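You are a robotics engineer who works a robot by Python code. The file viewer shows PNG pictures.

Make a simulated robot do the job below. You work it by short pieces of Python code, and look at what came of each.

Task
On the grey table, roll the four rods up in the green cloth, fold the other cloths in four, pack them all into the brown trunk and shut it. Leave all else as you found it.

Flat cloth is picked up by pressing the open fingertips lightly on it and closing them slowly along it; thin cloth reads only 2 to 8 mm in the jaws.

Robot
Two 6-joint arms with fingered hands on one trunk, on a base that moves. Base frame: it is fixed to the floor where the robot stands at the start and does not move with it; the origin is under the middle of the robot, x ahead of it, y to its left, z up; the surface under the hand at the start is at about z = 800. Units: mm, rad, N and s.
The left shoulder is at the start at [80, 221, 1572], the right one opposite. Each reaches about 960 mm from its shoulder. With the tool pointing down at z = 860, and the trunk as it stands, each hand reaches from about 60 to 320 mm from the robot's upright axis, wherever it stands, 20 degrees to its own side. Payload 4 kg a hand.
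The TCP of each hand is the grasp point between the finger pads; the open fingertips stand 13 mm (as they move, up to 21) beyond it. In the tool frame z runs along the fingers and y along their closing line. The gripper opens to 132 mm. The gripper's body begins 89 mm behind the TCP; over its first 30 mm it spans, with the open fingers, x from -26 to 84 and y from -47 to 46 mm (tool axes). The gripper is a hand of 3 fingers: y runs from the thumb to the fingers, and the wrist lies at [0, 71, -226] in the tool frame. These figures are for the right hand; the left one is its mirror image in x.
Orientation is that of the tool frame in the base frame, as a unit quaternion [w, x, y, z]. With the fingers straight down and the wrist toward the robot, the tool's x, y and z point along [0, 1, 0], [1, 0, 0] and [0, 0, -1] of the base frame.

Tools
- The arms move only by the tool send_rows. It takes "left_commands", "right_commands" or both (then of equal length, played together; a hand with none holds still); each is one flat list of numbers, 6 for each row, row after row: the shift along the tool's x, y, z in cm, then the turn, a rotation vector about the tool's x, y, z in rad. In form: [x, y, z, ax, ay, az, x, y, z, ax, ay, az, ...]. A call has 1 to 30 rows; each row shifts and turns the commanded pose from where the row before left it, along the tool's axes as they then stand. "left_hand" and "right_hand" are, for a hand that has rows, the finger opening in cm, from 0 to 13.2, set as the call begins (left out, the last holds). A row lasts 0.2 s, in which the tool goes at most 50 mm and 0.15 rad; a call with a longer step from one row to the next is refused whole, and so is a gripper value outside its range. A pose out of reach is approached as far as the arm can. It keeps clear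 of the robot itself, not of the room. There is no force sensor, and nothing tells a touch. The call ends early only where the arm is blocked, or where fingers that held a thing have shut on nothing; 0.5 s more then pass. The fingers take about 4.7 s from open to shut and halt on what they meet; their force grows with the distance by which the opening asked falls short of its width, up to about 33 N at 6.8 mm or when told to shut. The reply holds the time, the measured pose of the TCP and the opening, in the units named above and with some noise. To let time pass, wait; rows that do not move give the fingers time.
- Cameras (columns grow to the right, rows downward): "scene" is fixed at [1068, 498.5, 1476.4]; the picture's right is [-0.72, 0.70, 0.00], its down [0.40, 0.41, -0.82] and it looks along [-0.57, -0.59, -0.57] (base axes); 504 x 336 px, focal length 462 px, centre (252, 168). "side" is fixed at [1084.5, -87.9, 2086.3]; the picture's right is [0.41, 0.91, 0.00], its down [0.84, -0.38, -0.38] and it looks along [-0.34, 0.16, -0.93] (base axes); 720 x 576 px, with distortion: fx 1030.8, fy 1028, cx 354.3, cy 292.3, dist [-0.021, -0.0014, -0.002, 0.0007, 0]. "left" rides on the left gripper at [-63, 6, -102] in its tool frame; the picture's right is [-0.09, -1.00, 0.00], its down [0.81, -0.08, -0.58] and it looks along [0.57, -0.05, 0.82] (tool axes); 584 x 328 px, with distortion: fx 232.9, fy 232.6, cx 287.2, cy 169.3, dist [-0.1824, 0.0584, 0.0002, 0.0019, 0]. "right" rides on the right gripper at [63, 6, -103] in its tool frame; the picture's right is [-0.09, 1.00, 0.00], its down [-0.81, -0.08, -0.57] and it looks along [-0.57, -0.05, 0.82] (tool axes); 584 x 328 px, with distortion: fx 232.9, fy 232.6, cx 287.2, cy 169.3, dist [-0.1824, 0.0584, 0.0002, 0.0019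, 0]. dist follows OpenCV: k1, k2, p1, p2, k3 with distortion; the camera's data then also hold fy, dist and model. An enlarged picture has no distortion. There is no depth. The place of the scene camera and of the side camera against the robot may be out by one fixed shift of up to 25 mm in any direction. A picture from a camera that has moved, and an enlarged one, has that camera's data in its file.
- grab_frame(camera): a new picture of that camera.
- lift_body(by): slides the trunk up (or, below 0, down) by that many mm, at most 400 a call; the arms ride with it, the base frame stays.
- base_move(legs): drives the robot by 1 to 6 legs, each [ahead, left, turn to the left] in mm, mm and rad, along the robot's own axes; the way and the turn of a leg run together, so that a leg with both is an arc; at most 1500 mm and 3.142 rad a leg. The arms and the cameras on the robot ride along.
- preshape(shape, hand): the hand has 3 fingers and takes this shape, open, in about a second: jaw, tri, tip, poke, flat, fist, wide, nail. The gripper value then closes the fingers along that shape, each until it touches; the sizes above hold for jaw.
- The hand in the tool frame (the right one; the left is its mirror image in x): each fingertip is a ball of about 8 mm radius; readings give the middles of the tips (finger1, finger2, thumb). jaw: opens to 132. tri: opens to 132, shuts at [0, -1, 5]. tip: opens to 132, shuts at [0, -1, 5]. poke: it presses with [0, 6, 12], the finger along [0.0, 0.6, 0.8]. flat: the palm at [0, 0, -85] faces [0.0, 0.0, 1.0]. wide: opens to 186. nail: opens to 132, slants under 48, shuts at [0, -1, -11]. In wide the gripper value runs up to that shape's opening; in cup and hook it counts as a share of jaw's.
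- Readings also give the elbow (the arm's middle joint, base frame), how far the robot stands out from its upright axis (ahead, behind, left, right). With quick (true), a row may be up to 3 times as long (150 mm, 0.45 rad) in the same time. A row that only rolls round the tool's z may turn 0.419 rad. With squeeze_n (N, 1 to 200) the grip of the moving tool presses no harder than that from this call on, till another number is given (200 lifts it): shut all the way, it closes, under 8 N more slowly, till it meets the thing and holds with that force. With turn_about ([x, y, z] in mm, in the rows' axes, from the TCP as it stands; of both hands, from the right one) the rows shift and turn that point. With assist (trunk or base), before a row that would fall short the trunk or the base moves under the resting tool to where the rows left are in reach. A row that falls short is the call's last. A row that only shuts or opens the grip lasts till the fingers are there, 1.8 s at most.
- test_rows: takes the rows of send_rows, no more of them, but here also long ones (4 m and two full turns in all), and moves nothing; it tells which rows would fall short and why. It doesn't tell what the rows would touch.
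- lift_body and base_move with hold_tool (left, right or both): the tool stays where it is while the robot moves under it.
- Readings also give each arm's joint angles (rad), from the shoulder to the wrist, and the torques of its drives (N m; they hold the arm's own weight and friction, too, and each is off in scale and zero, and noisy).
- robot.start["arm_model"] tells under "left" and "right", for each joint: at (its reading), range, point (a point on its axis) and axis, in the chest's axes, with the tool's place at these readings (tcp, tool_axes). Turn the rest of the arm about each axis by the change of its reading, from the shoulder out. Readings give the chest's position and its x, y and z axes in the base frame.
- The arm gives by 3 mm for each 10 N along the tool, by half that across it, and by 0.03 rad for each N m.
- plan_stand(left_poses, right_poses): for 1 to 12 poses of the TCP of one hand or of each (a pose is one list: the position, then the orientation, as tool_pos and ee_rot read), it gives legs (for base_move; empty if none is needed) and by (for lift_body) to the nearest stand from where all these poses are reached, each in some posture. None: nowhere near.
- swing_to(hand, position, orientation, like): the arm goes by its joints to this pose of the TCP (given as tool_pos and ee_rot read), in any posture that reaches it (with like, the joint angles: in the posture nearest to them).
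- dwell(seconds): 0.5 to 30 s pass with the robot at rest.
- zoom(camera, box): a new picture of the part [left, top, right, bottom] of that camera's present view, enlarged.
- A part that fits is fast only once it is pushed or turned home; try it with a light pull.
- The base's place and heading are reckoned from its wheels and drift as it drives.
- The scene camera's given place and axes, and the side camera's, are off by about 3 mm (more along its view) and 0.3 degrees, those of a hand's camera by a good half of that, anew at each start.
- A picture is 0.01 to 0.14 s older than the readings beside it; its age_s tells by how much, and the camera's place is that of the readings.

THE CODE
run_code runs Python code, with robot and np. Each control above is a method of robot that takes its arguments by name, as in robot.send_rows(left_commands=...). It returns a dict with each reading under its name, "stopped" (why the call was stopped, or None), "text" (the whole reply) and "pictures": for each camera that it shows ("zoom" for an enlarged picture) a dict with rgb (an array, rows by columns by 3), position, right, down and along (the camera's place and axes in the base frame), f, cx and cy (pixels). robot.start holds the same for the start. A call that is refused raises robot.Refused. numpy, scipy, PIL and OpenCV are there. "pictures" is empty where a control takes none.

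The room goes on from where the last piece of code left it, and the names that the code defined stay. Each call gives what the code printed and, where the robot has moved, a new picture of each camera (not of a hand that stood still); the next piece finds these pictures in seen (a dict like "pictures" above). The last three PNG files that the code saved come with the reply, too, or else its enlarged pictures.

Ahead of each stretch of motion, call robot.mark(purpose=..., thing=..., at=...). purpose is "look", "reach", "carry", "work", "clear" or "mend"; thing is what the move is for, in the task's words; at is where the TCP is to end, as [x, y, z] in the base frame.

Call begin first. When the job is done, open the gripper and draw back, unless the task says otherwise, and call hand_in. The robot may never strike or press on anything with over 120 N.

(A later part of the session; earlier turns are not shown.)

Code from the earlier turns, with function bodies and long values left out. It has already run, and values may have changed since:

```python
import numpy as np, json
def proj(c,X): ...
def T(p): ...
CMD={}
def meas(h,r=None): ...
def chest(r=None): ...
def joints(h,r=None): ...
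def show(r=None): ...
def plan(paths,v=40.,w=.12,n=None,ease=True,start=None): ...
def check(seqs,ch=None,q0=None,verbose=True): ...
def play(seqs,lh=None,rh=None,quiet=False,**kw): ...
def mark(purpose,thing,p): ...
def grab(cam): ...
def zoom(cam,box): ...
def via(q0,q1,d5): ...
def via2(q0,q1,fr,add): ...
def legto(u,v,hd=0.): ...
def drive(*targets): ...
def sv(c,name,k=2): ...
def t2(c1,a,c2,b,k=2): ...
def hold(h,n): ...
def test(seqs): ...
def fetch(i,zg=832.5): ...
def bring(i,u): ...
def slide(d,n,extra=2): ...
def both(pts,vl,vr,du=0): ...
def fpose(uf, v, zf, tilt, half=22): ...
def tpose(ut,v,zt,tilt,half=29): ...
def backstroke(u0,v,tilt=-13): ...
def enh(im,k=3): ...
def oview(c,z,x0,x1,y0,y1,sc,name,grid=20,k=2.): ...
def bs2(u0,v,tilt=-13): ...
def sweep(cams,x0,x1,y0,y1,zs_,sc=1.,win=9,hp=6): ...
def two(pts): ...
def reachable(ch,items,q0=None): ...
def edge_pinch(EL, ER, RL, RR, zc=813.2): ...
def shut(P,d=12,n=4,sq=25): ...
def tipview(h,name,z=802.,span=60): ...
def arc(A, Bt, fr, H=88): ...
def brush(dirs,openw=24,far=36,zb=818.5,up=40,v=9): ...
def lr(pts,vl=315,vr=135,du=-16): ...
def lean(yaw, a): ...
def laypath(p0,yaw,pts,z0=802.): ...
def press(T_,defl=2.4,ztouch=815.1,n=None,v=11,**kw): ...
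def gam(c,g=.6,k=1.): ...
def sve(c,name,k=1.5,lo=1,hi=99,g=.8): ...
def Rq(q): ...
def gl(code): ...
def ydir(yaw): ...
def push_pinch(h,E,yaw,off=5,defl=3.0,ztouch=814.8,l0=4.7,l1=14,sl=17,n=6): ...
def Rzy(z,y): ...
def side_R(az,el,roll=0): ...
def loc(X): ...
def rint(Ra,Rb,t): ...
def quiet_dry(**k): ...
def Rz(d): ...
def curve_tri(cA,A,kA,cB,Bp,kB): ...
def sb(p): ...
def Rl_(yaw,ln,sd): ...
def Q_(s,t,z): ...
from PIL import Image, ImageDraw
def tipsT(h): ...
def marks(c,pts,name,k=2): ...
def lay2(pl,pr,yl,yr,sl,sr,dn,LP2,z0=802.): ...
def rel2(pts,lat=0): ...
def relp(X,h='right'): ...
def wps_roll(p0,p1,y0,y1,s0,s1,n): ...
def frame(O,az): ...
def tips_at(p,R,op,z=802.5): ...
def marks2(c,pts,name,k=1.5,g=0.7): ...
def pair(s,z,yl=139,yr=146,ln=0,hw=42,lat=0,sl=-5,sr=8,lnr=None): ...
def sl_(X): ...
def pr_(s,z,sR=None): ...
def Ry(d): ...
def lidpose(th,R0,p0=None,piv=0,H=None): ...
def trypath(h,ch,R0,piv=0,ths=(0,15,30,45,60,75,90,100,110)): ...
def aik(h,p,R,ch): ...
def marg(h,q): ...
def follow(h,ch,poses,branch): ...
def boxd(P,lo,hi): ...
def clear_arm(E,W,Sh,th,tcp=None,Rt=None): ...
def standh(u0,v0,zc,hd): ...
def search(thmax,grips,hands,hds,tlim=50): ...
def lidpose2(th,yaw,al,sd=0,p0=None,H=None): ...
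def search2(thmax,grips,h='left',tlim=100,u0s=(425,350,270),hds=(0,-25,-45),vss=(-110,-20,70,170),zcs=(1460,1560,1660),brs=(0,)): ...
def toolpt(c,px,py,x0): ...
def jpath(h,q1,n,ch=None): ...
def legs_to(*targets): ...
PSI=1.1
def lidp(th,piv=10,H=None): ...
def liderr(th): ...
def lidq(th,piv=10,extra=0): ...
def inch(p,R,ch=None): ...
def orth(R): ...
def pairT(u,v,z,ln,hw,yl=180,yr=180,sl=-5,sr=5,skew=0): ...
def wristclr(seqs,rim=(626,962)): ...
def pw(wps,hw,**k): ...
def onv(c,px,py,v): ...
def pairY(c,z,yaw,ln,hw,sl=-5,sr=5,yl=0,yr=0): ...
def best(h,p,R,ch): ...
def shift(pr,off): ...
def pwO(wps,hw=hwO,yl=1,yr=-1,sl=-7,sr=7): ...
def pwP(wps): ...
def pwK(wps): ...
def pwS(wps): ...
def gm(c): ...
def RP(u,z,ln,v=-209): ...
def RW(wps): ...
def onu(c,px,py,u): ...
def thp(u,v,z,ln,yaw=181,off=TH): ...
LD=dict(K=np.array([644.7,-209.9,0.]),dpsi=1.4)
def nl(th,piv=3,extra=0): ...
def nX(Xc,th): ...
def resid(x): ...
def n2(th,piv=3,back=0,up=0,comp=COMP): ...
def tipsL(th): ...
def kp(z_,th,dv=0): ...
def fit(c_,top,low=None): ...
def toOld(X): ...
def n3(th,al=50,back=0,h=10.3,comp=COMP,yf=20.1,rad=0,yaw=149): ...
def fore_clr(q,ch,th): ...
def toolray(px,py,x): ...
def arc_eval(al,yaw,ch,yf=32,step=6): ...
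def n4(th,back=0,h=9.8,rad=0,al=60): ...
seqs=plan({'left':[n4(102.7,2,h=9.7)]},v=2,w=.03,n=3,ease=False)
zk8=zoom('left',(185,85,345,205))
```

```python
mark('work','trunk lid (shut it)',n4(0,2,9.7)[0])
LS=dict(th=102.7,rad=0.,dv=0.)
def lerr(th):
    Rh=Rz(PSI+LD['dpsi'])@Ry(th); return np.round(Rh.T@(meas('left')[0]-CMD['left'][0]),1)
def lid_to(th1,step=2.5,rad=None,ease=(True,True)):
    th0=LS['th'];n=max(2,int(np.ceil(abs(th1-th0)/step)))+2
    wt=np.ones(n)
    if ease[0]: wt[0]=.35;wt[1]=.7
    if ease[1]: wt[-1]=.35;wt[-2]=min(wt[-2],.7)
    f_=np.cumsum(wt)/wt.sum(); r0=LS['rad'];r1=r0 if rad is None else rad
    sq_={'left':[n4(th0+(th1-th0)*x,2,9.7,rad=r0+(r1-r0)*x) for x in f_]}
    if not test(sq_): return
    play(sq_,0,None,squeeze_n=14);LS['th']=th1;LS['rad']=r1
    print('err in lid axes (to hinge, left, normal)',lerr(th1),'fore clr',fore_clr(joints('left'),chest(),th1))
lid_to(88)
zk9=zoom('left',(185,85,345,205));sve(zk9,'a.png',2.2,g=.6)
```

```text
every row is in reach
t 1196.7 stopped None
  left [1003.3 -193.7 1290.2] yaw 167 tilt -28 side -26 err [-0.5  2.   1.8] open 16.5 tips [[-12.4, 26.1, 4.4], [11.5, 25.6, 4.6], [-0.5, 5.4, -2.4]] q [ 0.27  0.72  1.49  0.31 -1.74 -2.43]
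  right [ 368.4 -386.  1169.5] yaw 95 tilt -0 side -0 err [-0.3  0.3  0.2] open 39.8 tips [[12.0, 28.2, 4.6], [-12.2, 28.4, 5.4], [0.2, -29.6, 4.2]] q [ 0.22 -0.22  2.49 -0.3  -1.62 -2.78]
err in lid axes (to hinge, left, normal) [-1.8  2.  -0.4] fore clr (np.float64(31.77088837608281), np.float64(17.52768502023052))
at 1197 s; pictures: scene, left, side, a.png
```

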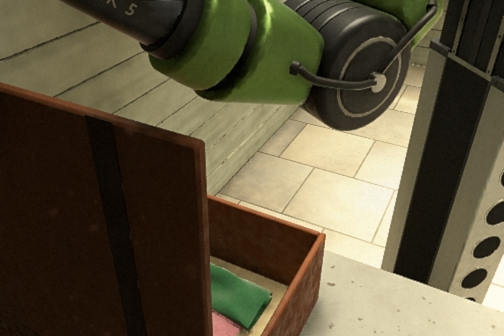

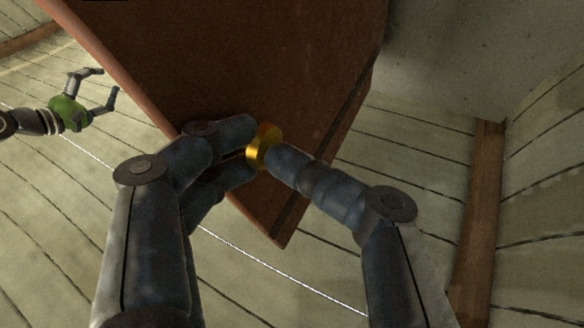

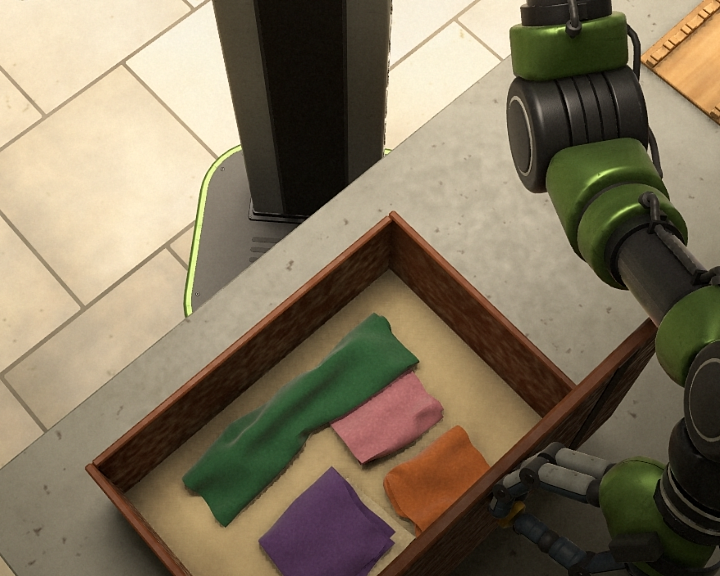

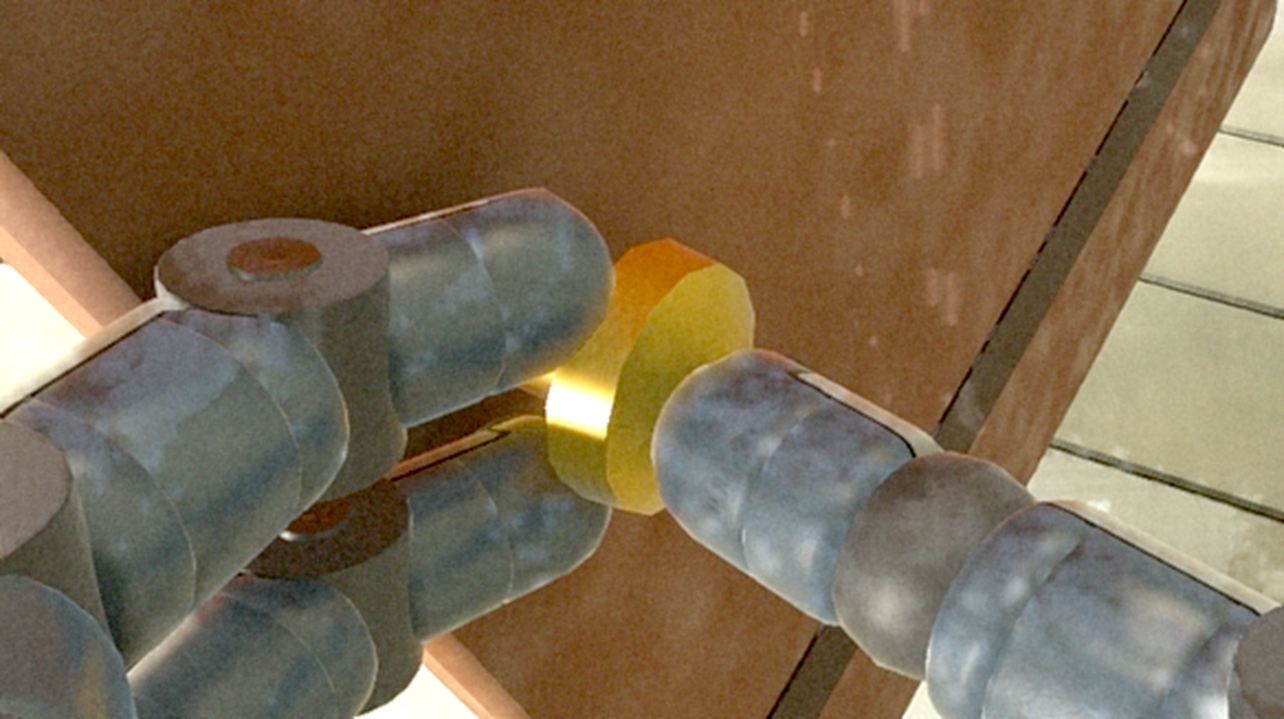

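```python
lid_to(58,step=3)
zk9=zoom('left',(185,85,345,205));sve(zk9,'a.png',2.2,g=.6)
```

```text
every row is in reach
t 1199.5 stopped None
  left [ 834.5 -200.7 1264.4] yaw 168 tilt -1 side -25 err [-2.6  2.3  0.9] open 16.8 tips [[-12.4, 26.1, 4.4], [11.5, 25.6, 4.6], [-0.5, 5.4, -2.4]] q [-0.13  0.24  2.22 -0.22 -1.61 -2.4 ]
  right [ 367.6 -386.4 1169.4] yaw 95 tilt -0 side -0 err [-1.2 -0.   0.1] open 39.8 tips [[12.0, 28.2, 4.6], [-12.2, 28.4, 5.4], [0.2, -29.6, 4.2]] q [ 0.22 -0.22  2.49 -0.3  -1.62 -2.78]
err in lid axes (to hinge, left, normal) [-2.1  2.4 -1.6] fore clr (np.float64(52.60814204369811), np.float64(7.751849649938663))
at 1200 s; pictures: scene, left, side, a.png
```

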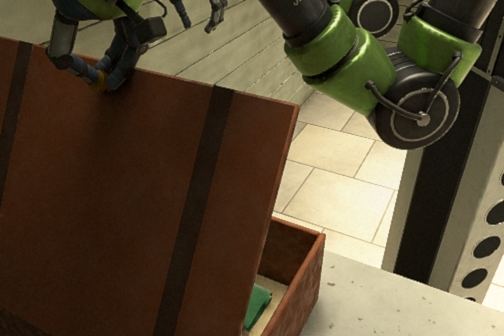

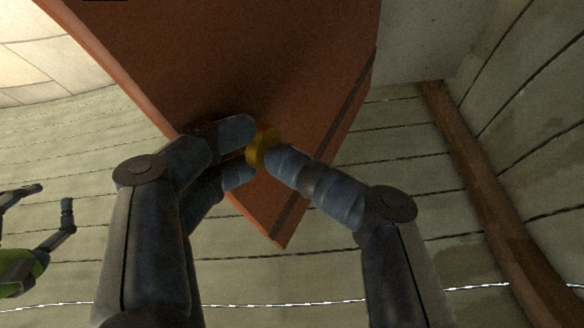

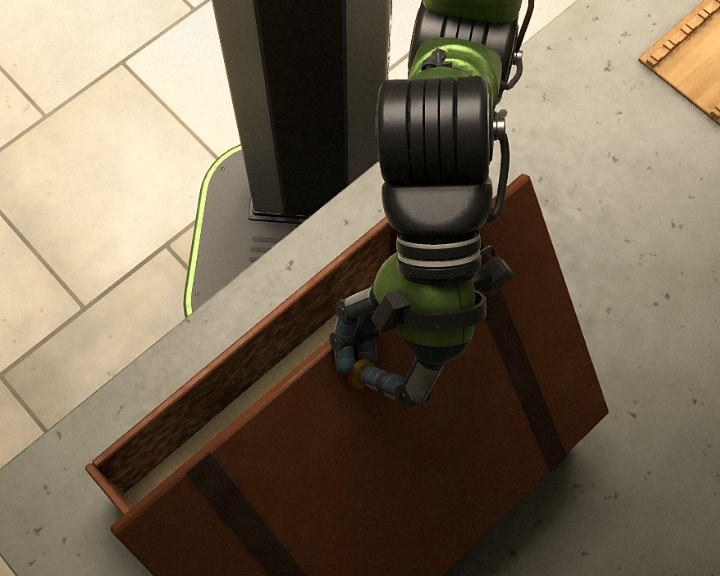

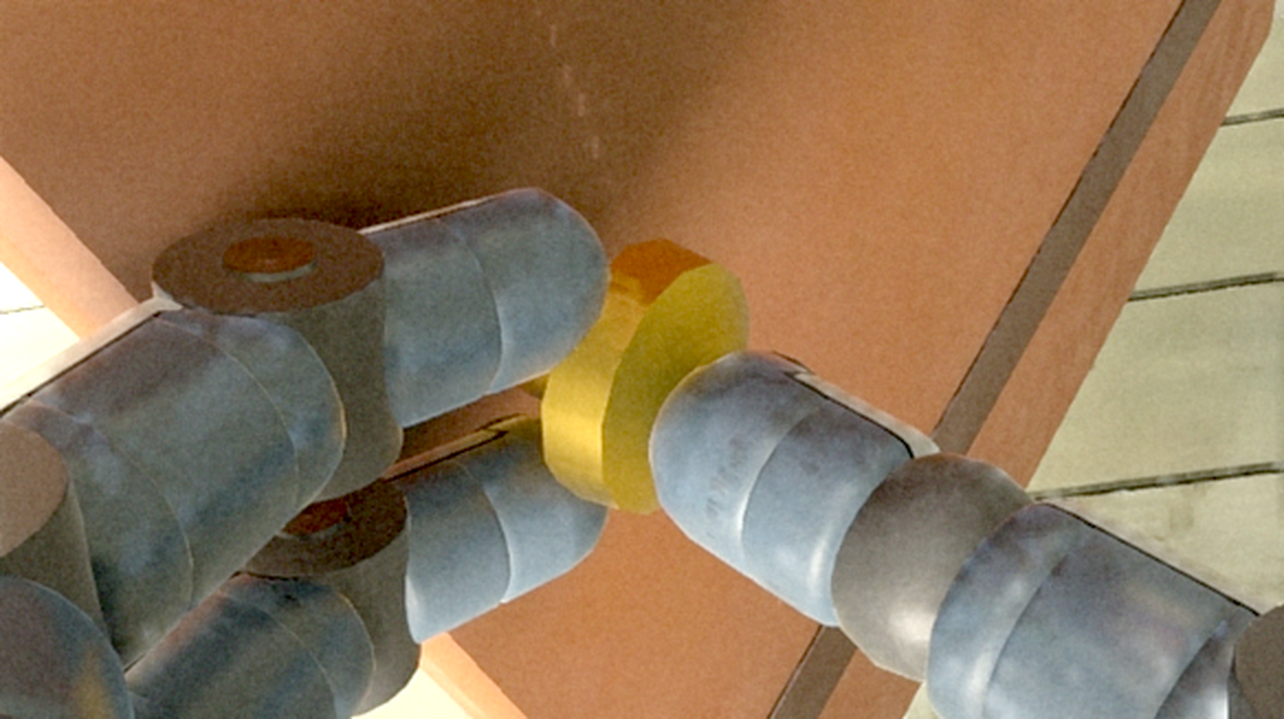

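```python
lid_to(25,step=3.2)
zk9=zoom('left',(185,85,345,205));sve(zk9,'a.png',2.2,g=.6)
```

```text
every row is in reach
t 1202.7 stopped None
  left [ 692.2 -206.7 1144.5] yaw 164 tilt 29 side -23 err [-3.9  2.4 -0.1] open 17.2 tips [[-12.1, 27.0, 5.2], [11.5, 25.6, 4.6], [-0.5, 5.4, -2.4]] q [-0.83 -0.18  2.08 -1.21 -1.26 -1.8 ]
  right [ 366.8 -386.  1169.6] yaw 95 tilt -0 side -0 err [-2.   0.3  0.3] open 39.8 tips [[12.0, 28.2, 4.6], [-12.2, 28.4, 5.4], [0.2, -29.6, 4.2]] q [ 0.22 -0.22  2.49 -0.3  -1.62 -2.78]
err in lid axes (to hinge, left, normal) [-3.4  2.6 -1.7] fore clr (np.float64(114.36799603148225), np.float64(37.07735425616367))
at 1203 s; pictures: scene, left, side, a.png
```

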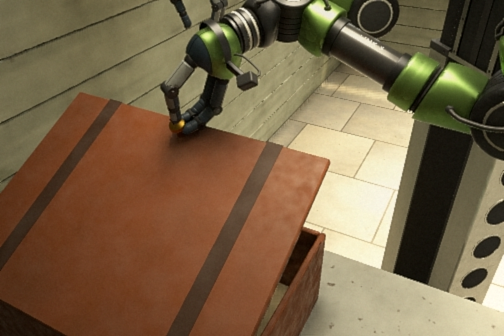

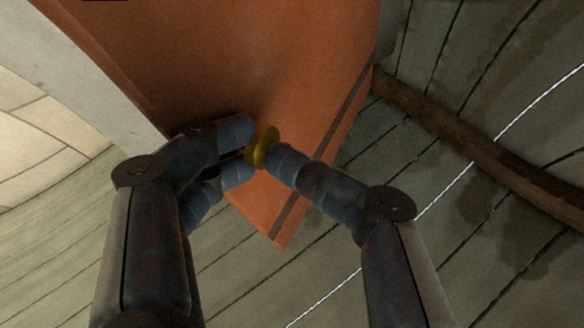

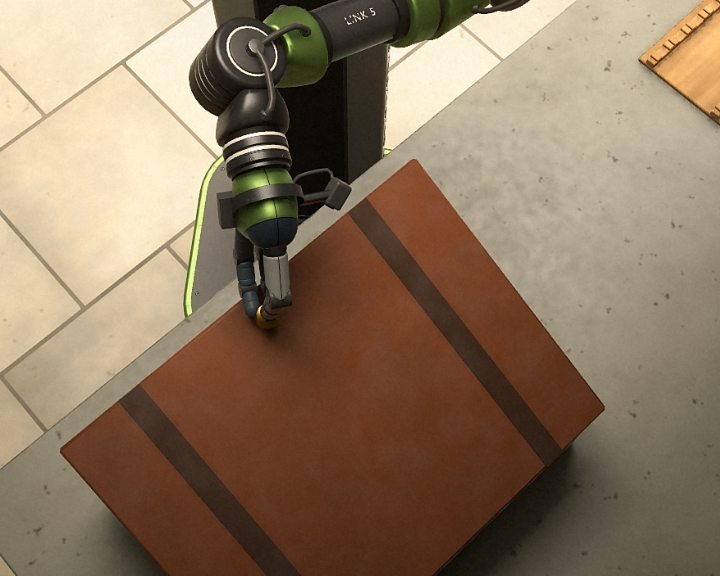

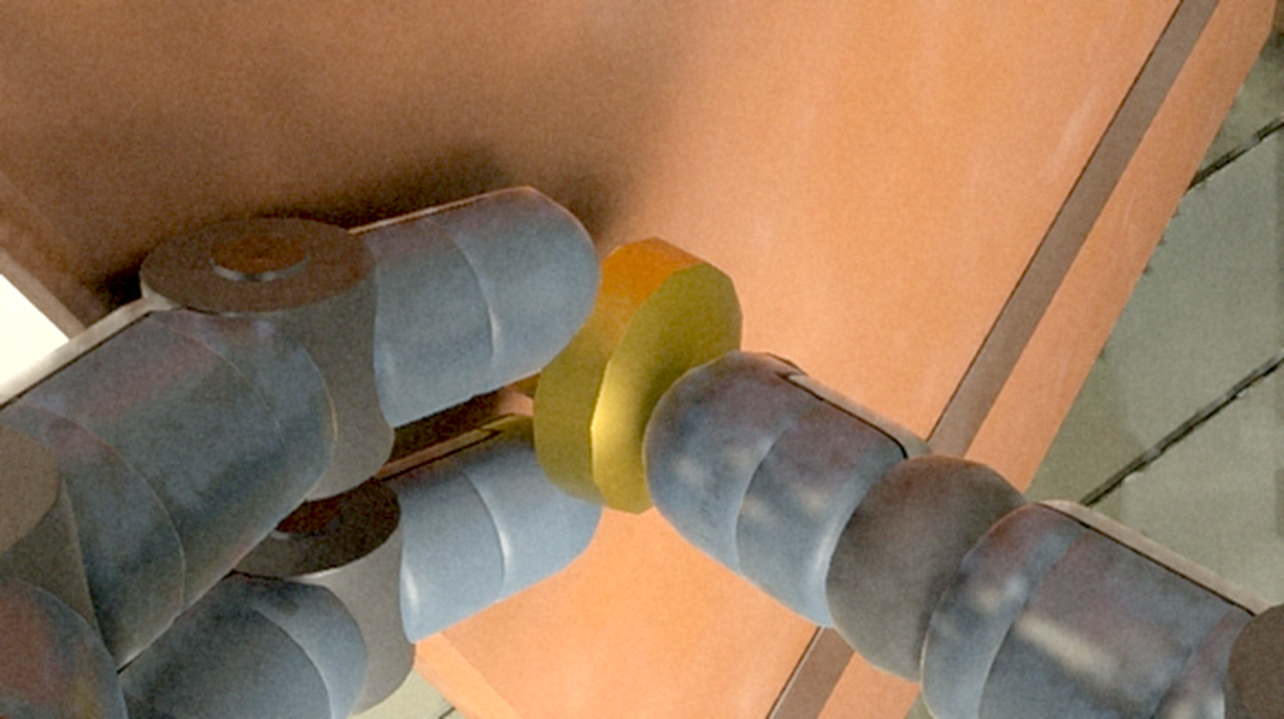

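```python
lid_to(3,step=2.8,rad=1.3)
zk9=zoom('left',(185,85,345,205));sve(zk9,'a.png',2.2,g=.6)
z2=zoom('scene',(250,190,350,290));sve(z2,'b.png',2,g=.7)
```

```text
every row is in reach
t 1205.1 stopped None
  left [ 643.9 -209.  1029.5] yaw 155 tilt 48 side -22 err [-3.5  2.3 -1. ] open 16.8 tips [[-12.1, 27.0, 5.2], [11.8, 26.4, 4.7], [-0.5, 5.4, -2.4]] q [-1.1  -0.11  1.47 -1.71 -1.46 -1.33]
  right [ 366.6 -386.6 1169.3] yaw 95 tilt -0 side -0 err [-2.2 -0.2  0. ] open 39.8 tips [[12.0, 28.2, 4.6], [-12.2, 28.4, 5.4], [0.2, -29.6, 4.2]] q [ 0.22 -0.22  2.49 -0.3  -1.62 -2.78]
err in lid axes (to hinge, left, normal) [-3.3  2.4 -1.1] fore clr (np.float64(142.56901086787792), np.float64(46.8545114705266))
at 1205 s; pictures: scene, left, side, a.png, b.png
```

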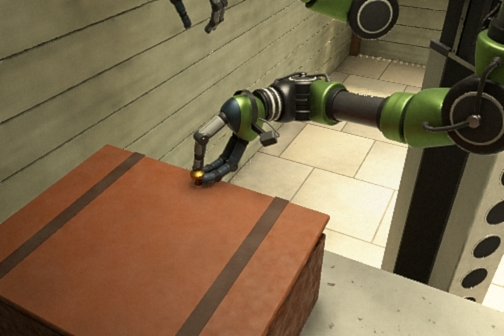

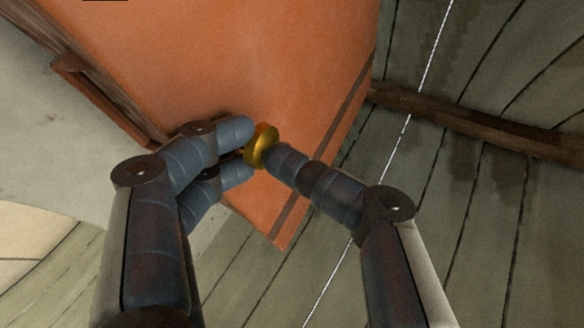

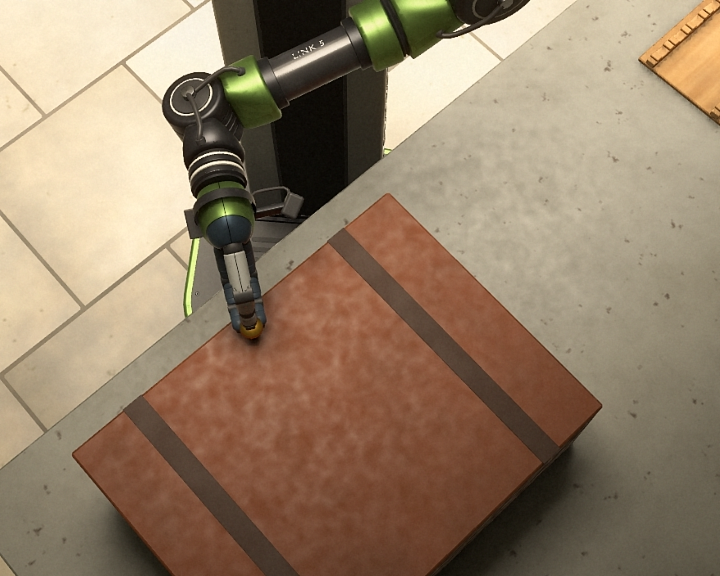

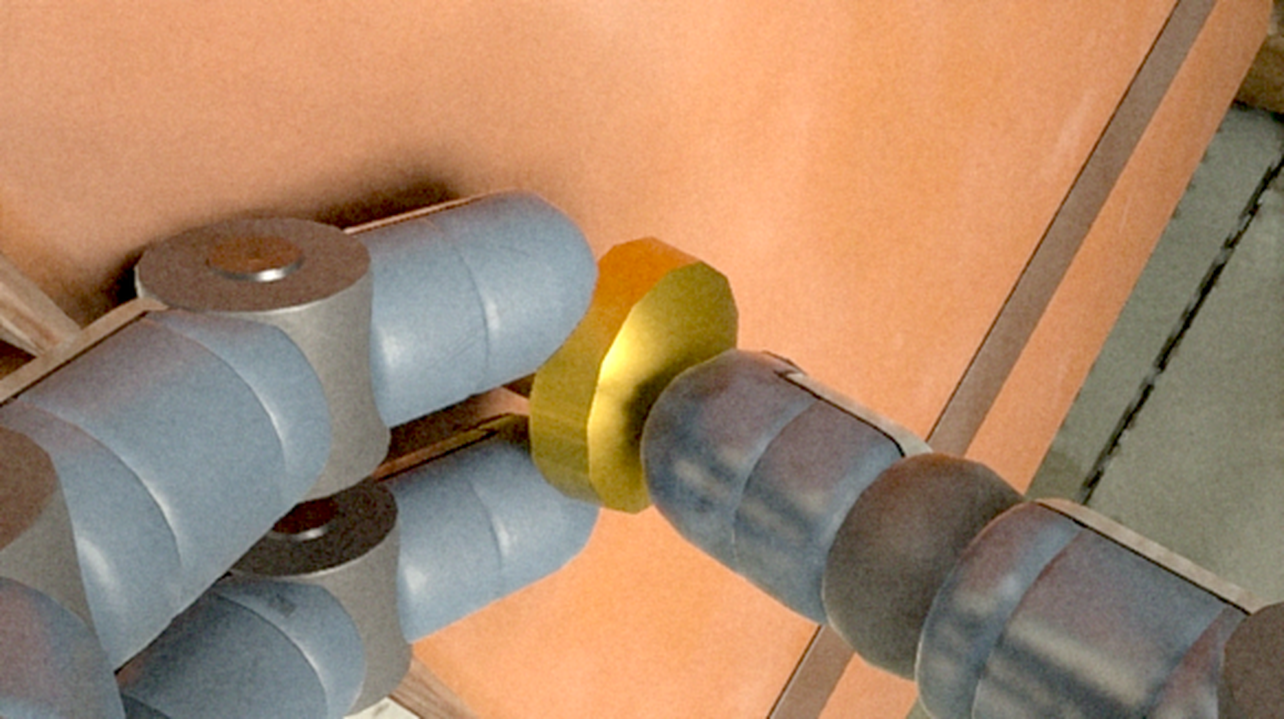

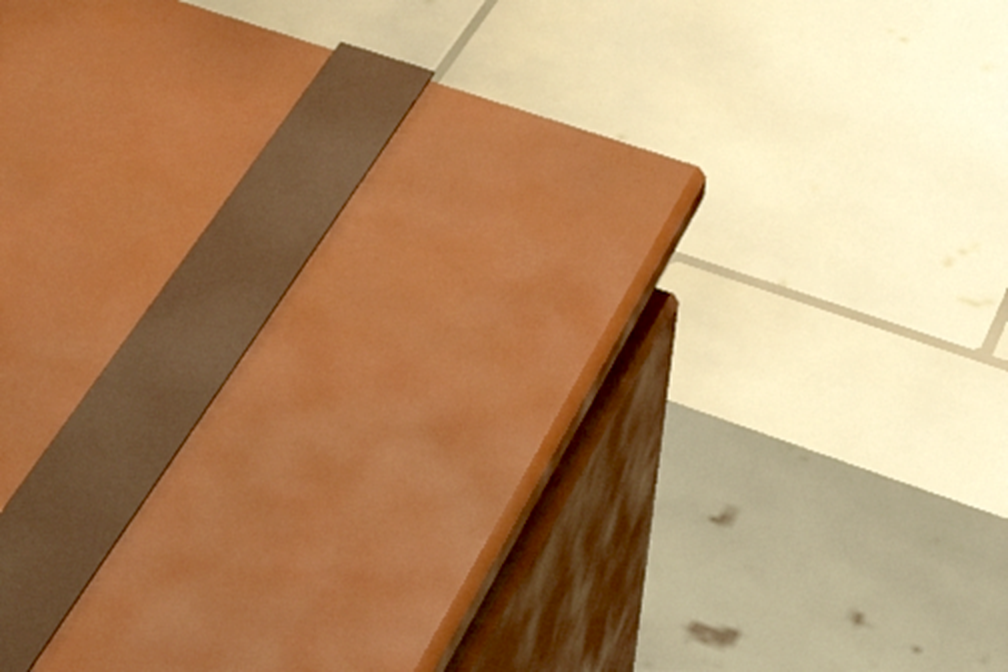

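```python
lid_to(-0.5,step=1.0,rad=2.0)
z2=zoom('scene',(250,190,350,290));sve(z2,'b.png',2,g=.7)
zr=zoom('right',(235,150,355,240));sve(zr,'a.png',2.2,g=.8)
```

```text
every row is in reach
t 1206.8 stopped None
  left [ 640.  -208.8 1011.4] yaw 153 tilt 51 side -22 err [-3.3  2.7  0.5] open 16.2 tips [[-12.1, 26.3, 5.3], [12.3, 26.3, 5.6], [-0.5, 5.4, -2.4]] q [-1.13 -0.07  1.33 -1.77 -1.51 -1.26]
  right [ 366.8 -385.9 1169.5] yaw 95 tilt -0 side -0 err [-2.   0.4  0.2] open 39.8 tips [[12.0, 28.2, 4.6], [-12.2, 28.4, 5.4], [0.2, -29.6, 4.2]] q [ 0.22 -0.22  2.48 -0.3  -1.62 -2.78]
err in lid axes (to hinge, left, normal) [-3.2  2.8  0.5] fore clr (np.float64(150.09084588628133), np.float64(46.84896216287311))
at 1207 s; pictures: scene, left, side, b.png, a.png
```

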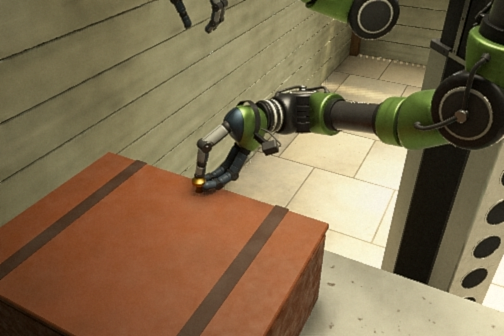

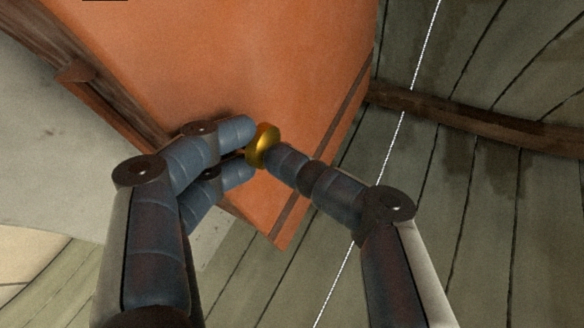

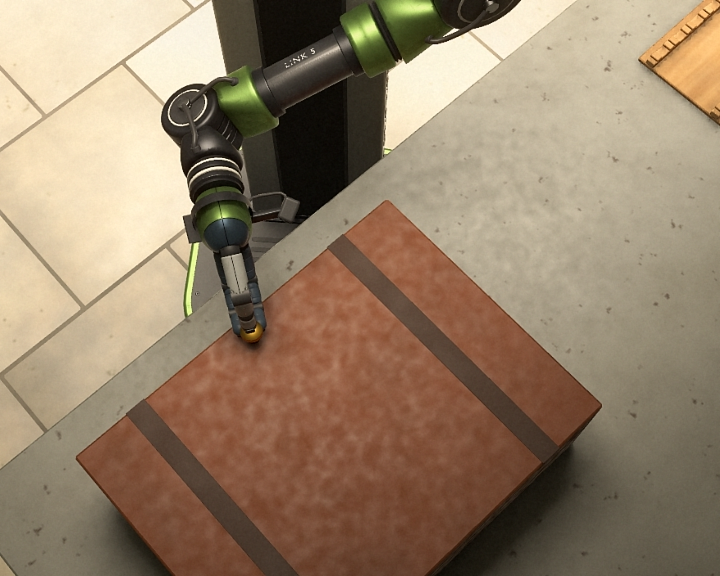

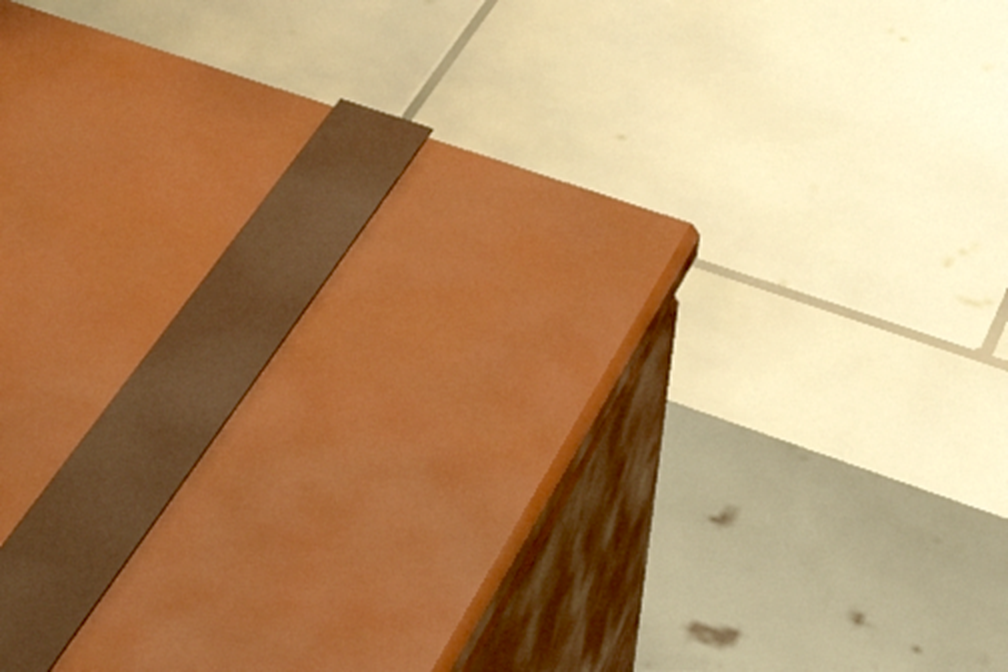

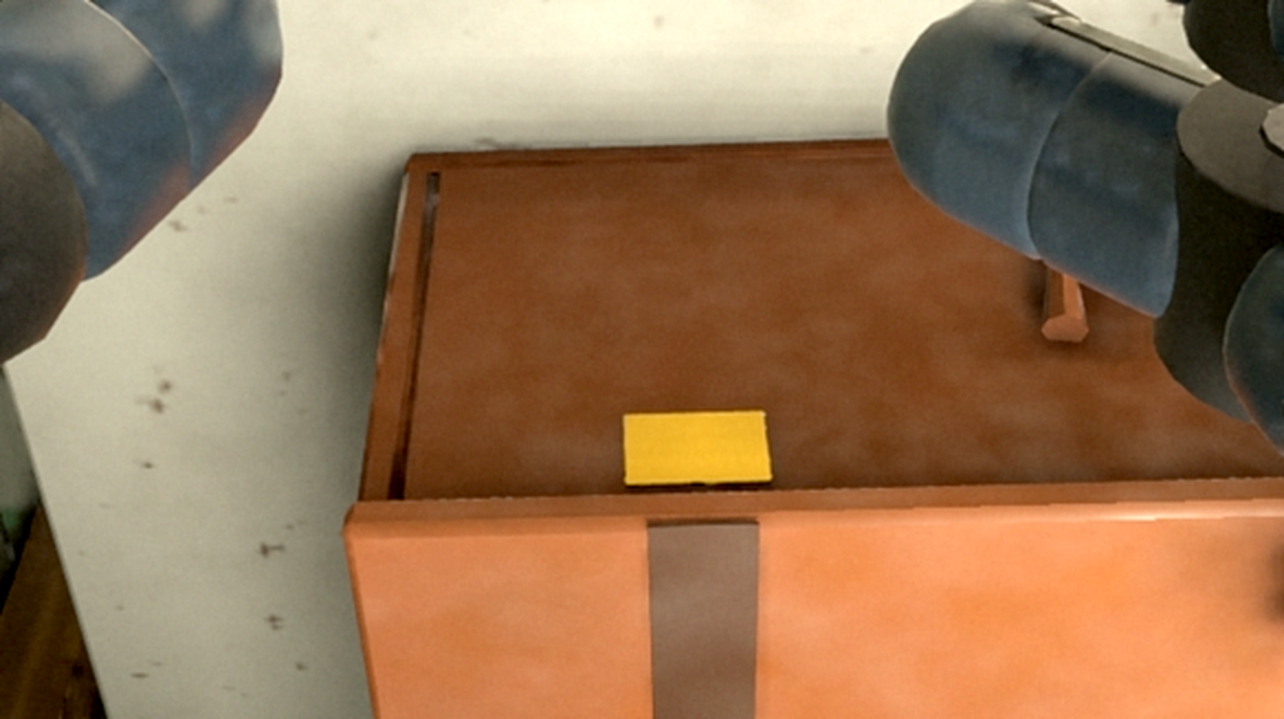

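```python
p0_,R0_=CMD['left']; av=Rz(PSI+LD['dpsi'])@Rz(-PSI)@Rz(152-180)@np.array([1.,0,0])
pe=p0_-av*70+np.array([0,0,95])
mark('clear','trunk lid knob',pe)
sq1={'left':[(p0_-av*x+np.array([0,0,z_]),R0_) for x,z_ in ((1.5,.6),(3,1.2),(4,1.6),(5,2),(6,2))]}
play(sq1,40,None,quiet=True)
seqs=plan({'left':[(p0_-av*28+np.array([0,0,5]),R0_),(p0_-av*55+np.array([0,0,40]),Rl_(153,52,0)),(pe,Rl_(153,42,0))]},v=14,w=.07)
check(seqs)
if test(seqs):
    play(seqs,60,None)
    z2=zoom('scene',(250,190,350,290));sve(z2,'b.png',2,g=.7)
    cl=grab('left');sv(cl,'a.png',2)
```

```text
left 11 rows; ik err 0.0 margins [0.62 1.   0.67 1.09 0.43 1.25] max dq 0.09 end [-1.24 -0.15  1.9  -1.43 -1.58 -1.75]
every row is in reach
t 1212.6 stopped None
  left [ 581.2 -179.6 1104.5] yaw 153 tilt 37 side -18 err [ 0.6  0.5 -1.4] open 59.8 tips [[-12.4, 37.8, 5.0], [12.1, 37.7, 5.2], [0.0, -39.1, 3.7]] q [-1.25 -0.16  1.9  -1.44 -1.58 -1.74]
  right [ 367.9 -387.3 1169. ] yaw 95 tilt -0 side -0 err [-0.8 -0.9 -0.3] open 39.8 tips [[12.0, 28.2, 4.6], [-12.2, 28.4, 5.4], [0.2, -29.6, 4.2]] q [ 0.22 -0.22  2.49 -0.3  -1.62 -2.78]
at 1213 s; pictures: scene, left, side, b.png, a.png
```

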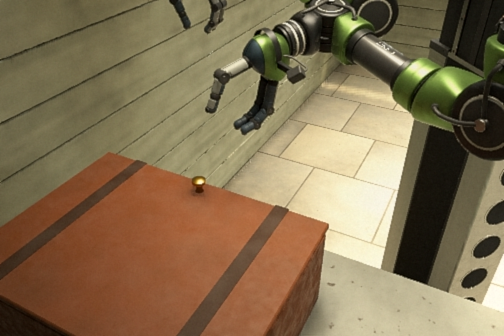

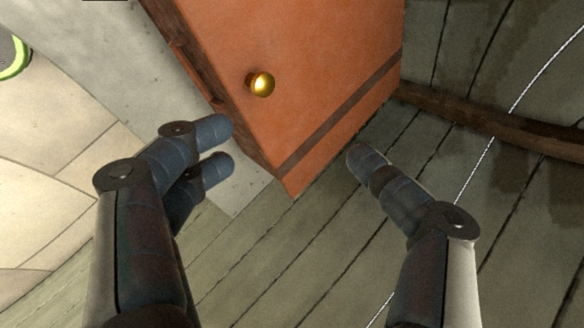

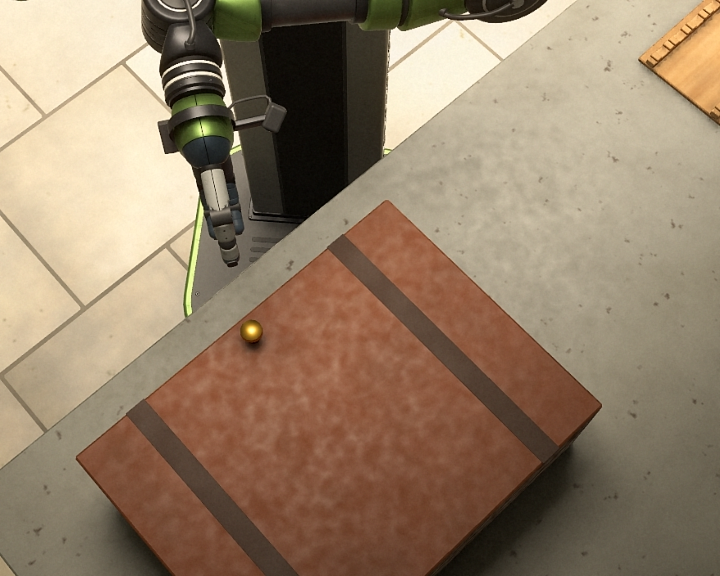

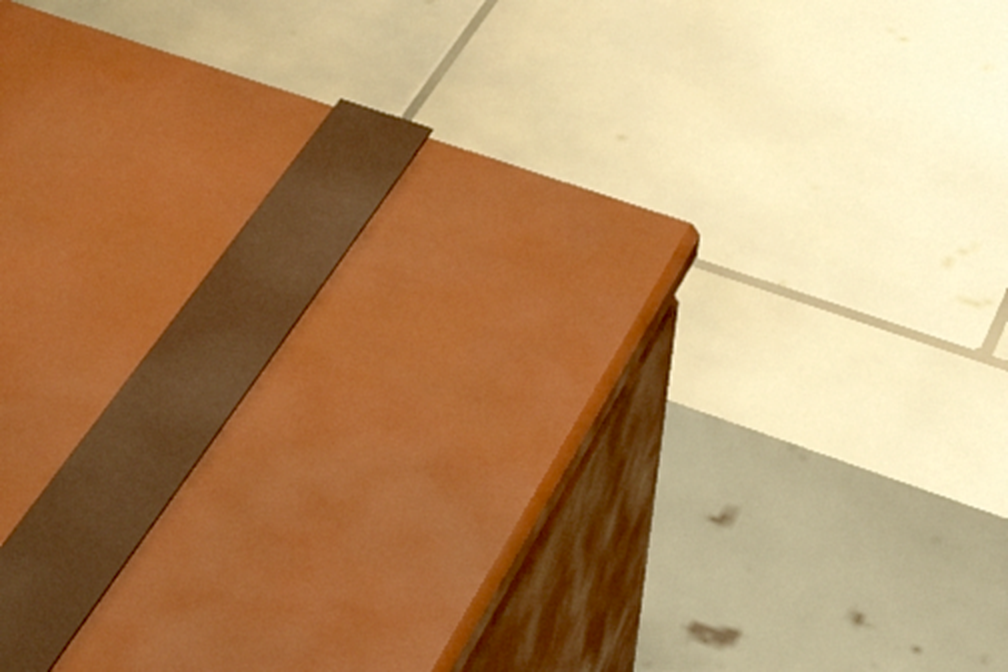

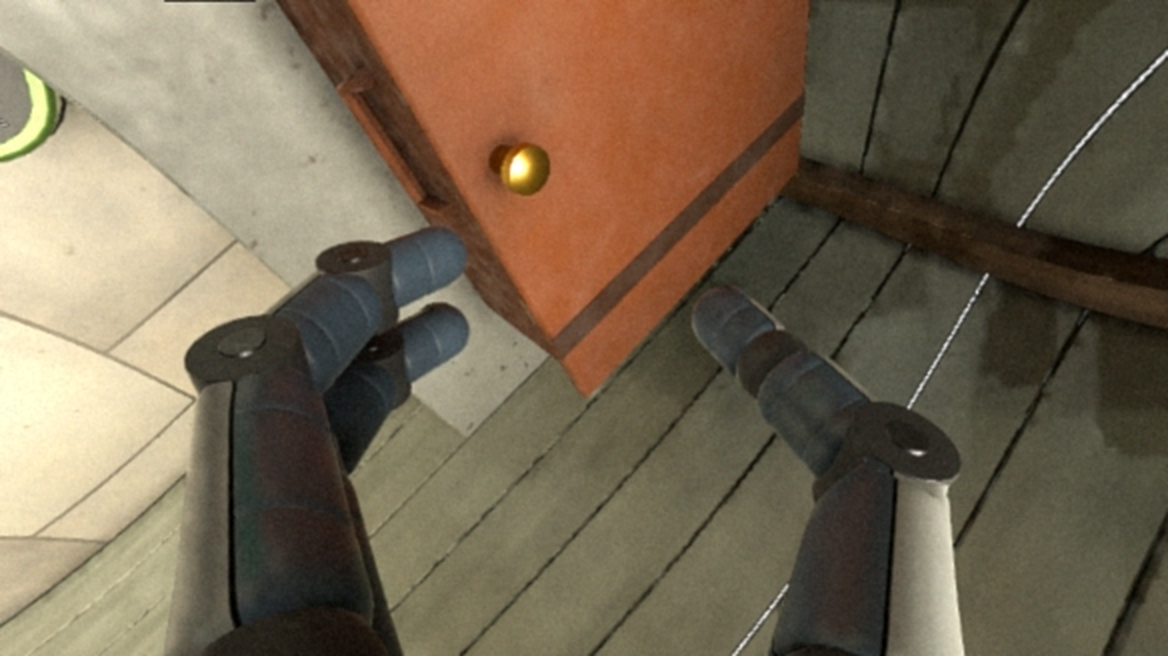

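```python
ims=[]
for nm in ('side','scene'):
    a_=np.asarray(robot.start['pictures'][nm]['rgb']).astype(int);b_=grab(nm)['rgb'].astype(int)
    d_=np.clip(np.abs(a_-b_).sum(2)*2,0,255).astype(np.uint8)
    Image.fromarray(np.hstack([a_.astype(np.uint8),np.dstack([d_]*3)])).save(nm[:2]+'.png')
show()
```

```text
t 1212.6 stopped None
  left [ 581.2 -179.6 1104.5] yaw 153 tilt 37 side -18 err [ 0.6  0.5 -1.4] open 59.8 tips [[-12.4, 37.8, 5.0], [12.1, 37.7, 5.2], [0.0, -39.1, 3.7]] q [-1.25 -0.16  1.9  -1.44 -1.58 -1.74]
  right [ 367.9 -387.3 1169. ] yaw 95 tilt -0 side -0 err [-0.8 -0.9 -0.3] open 39.8 tips [[12.0, 28.2, 4.6], [-12.2, 28.4, 5.4], [0.2, -29.6, 4.2]] q [ 0.22 -0.22  2.49 -0.3  -1.62 -2.78]
at 1213 s; pictures: si.png, sc.png
```

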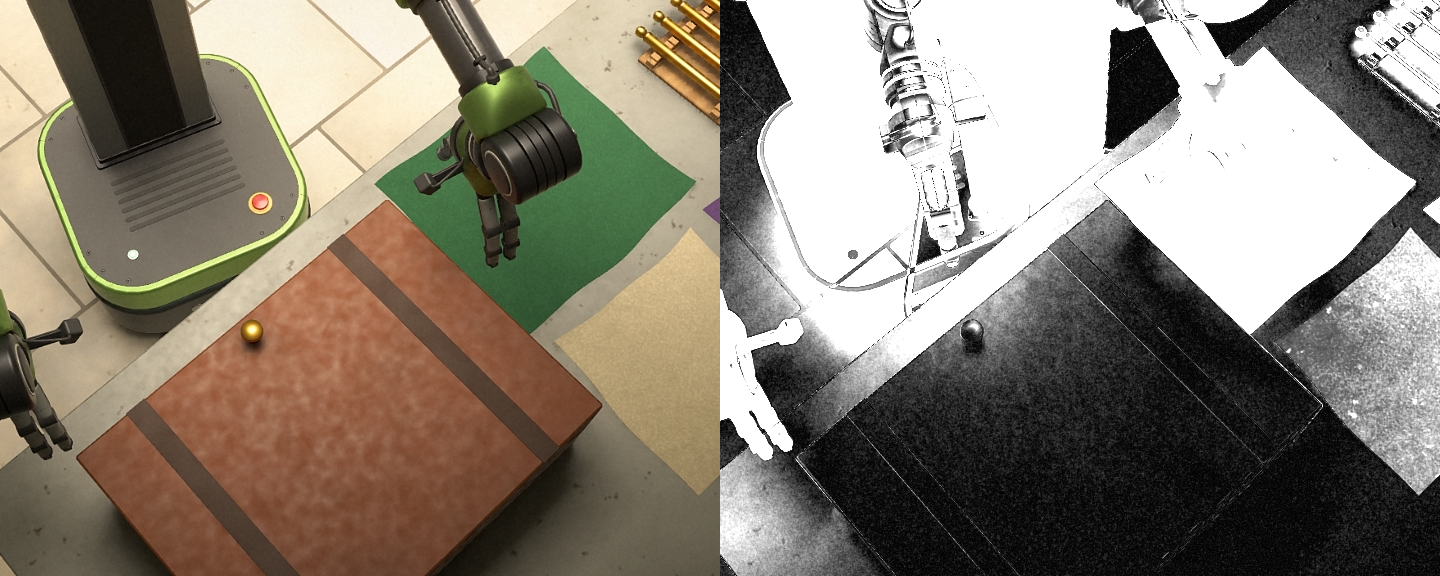

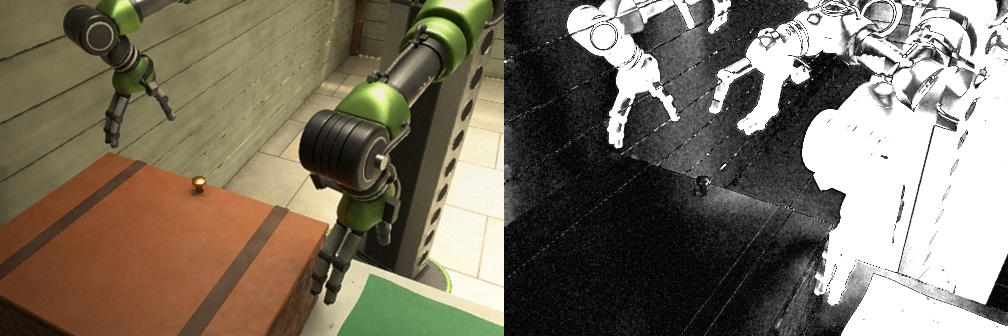

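Request:
hand_in()

```text
Handed in.
```

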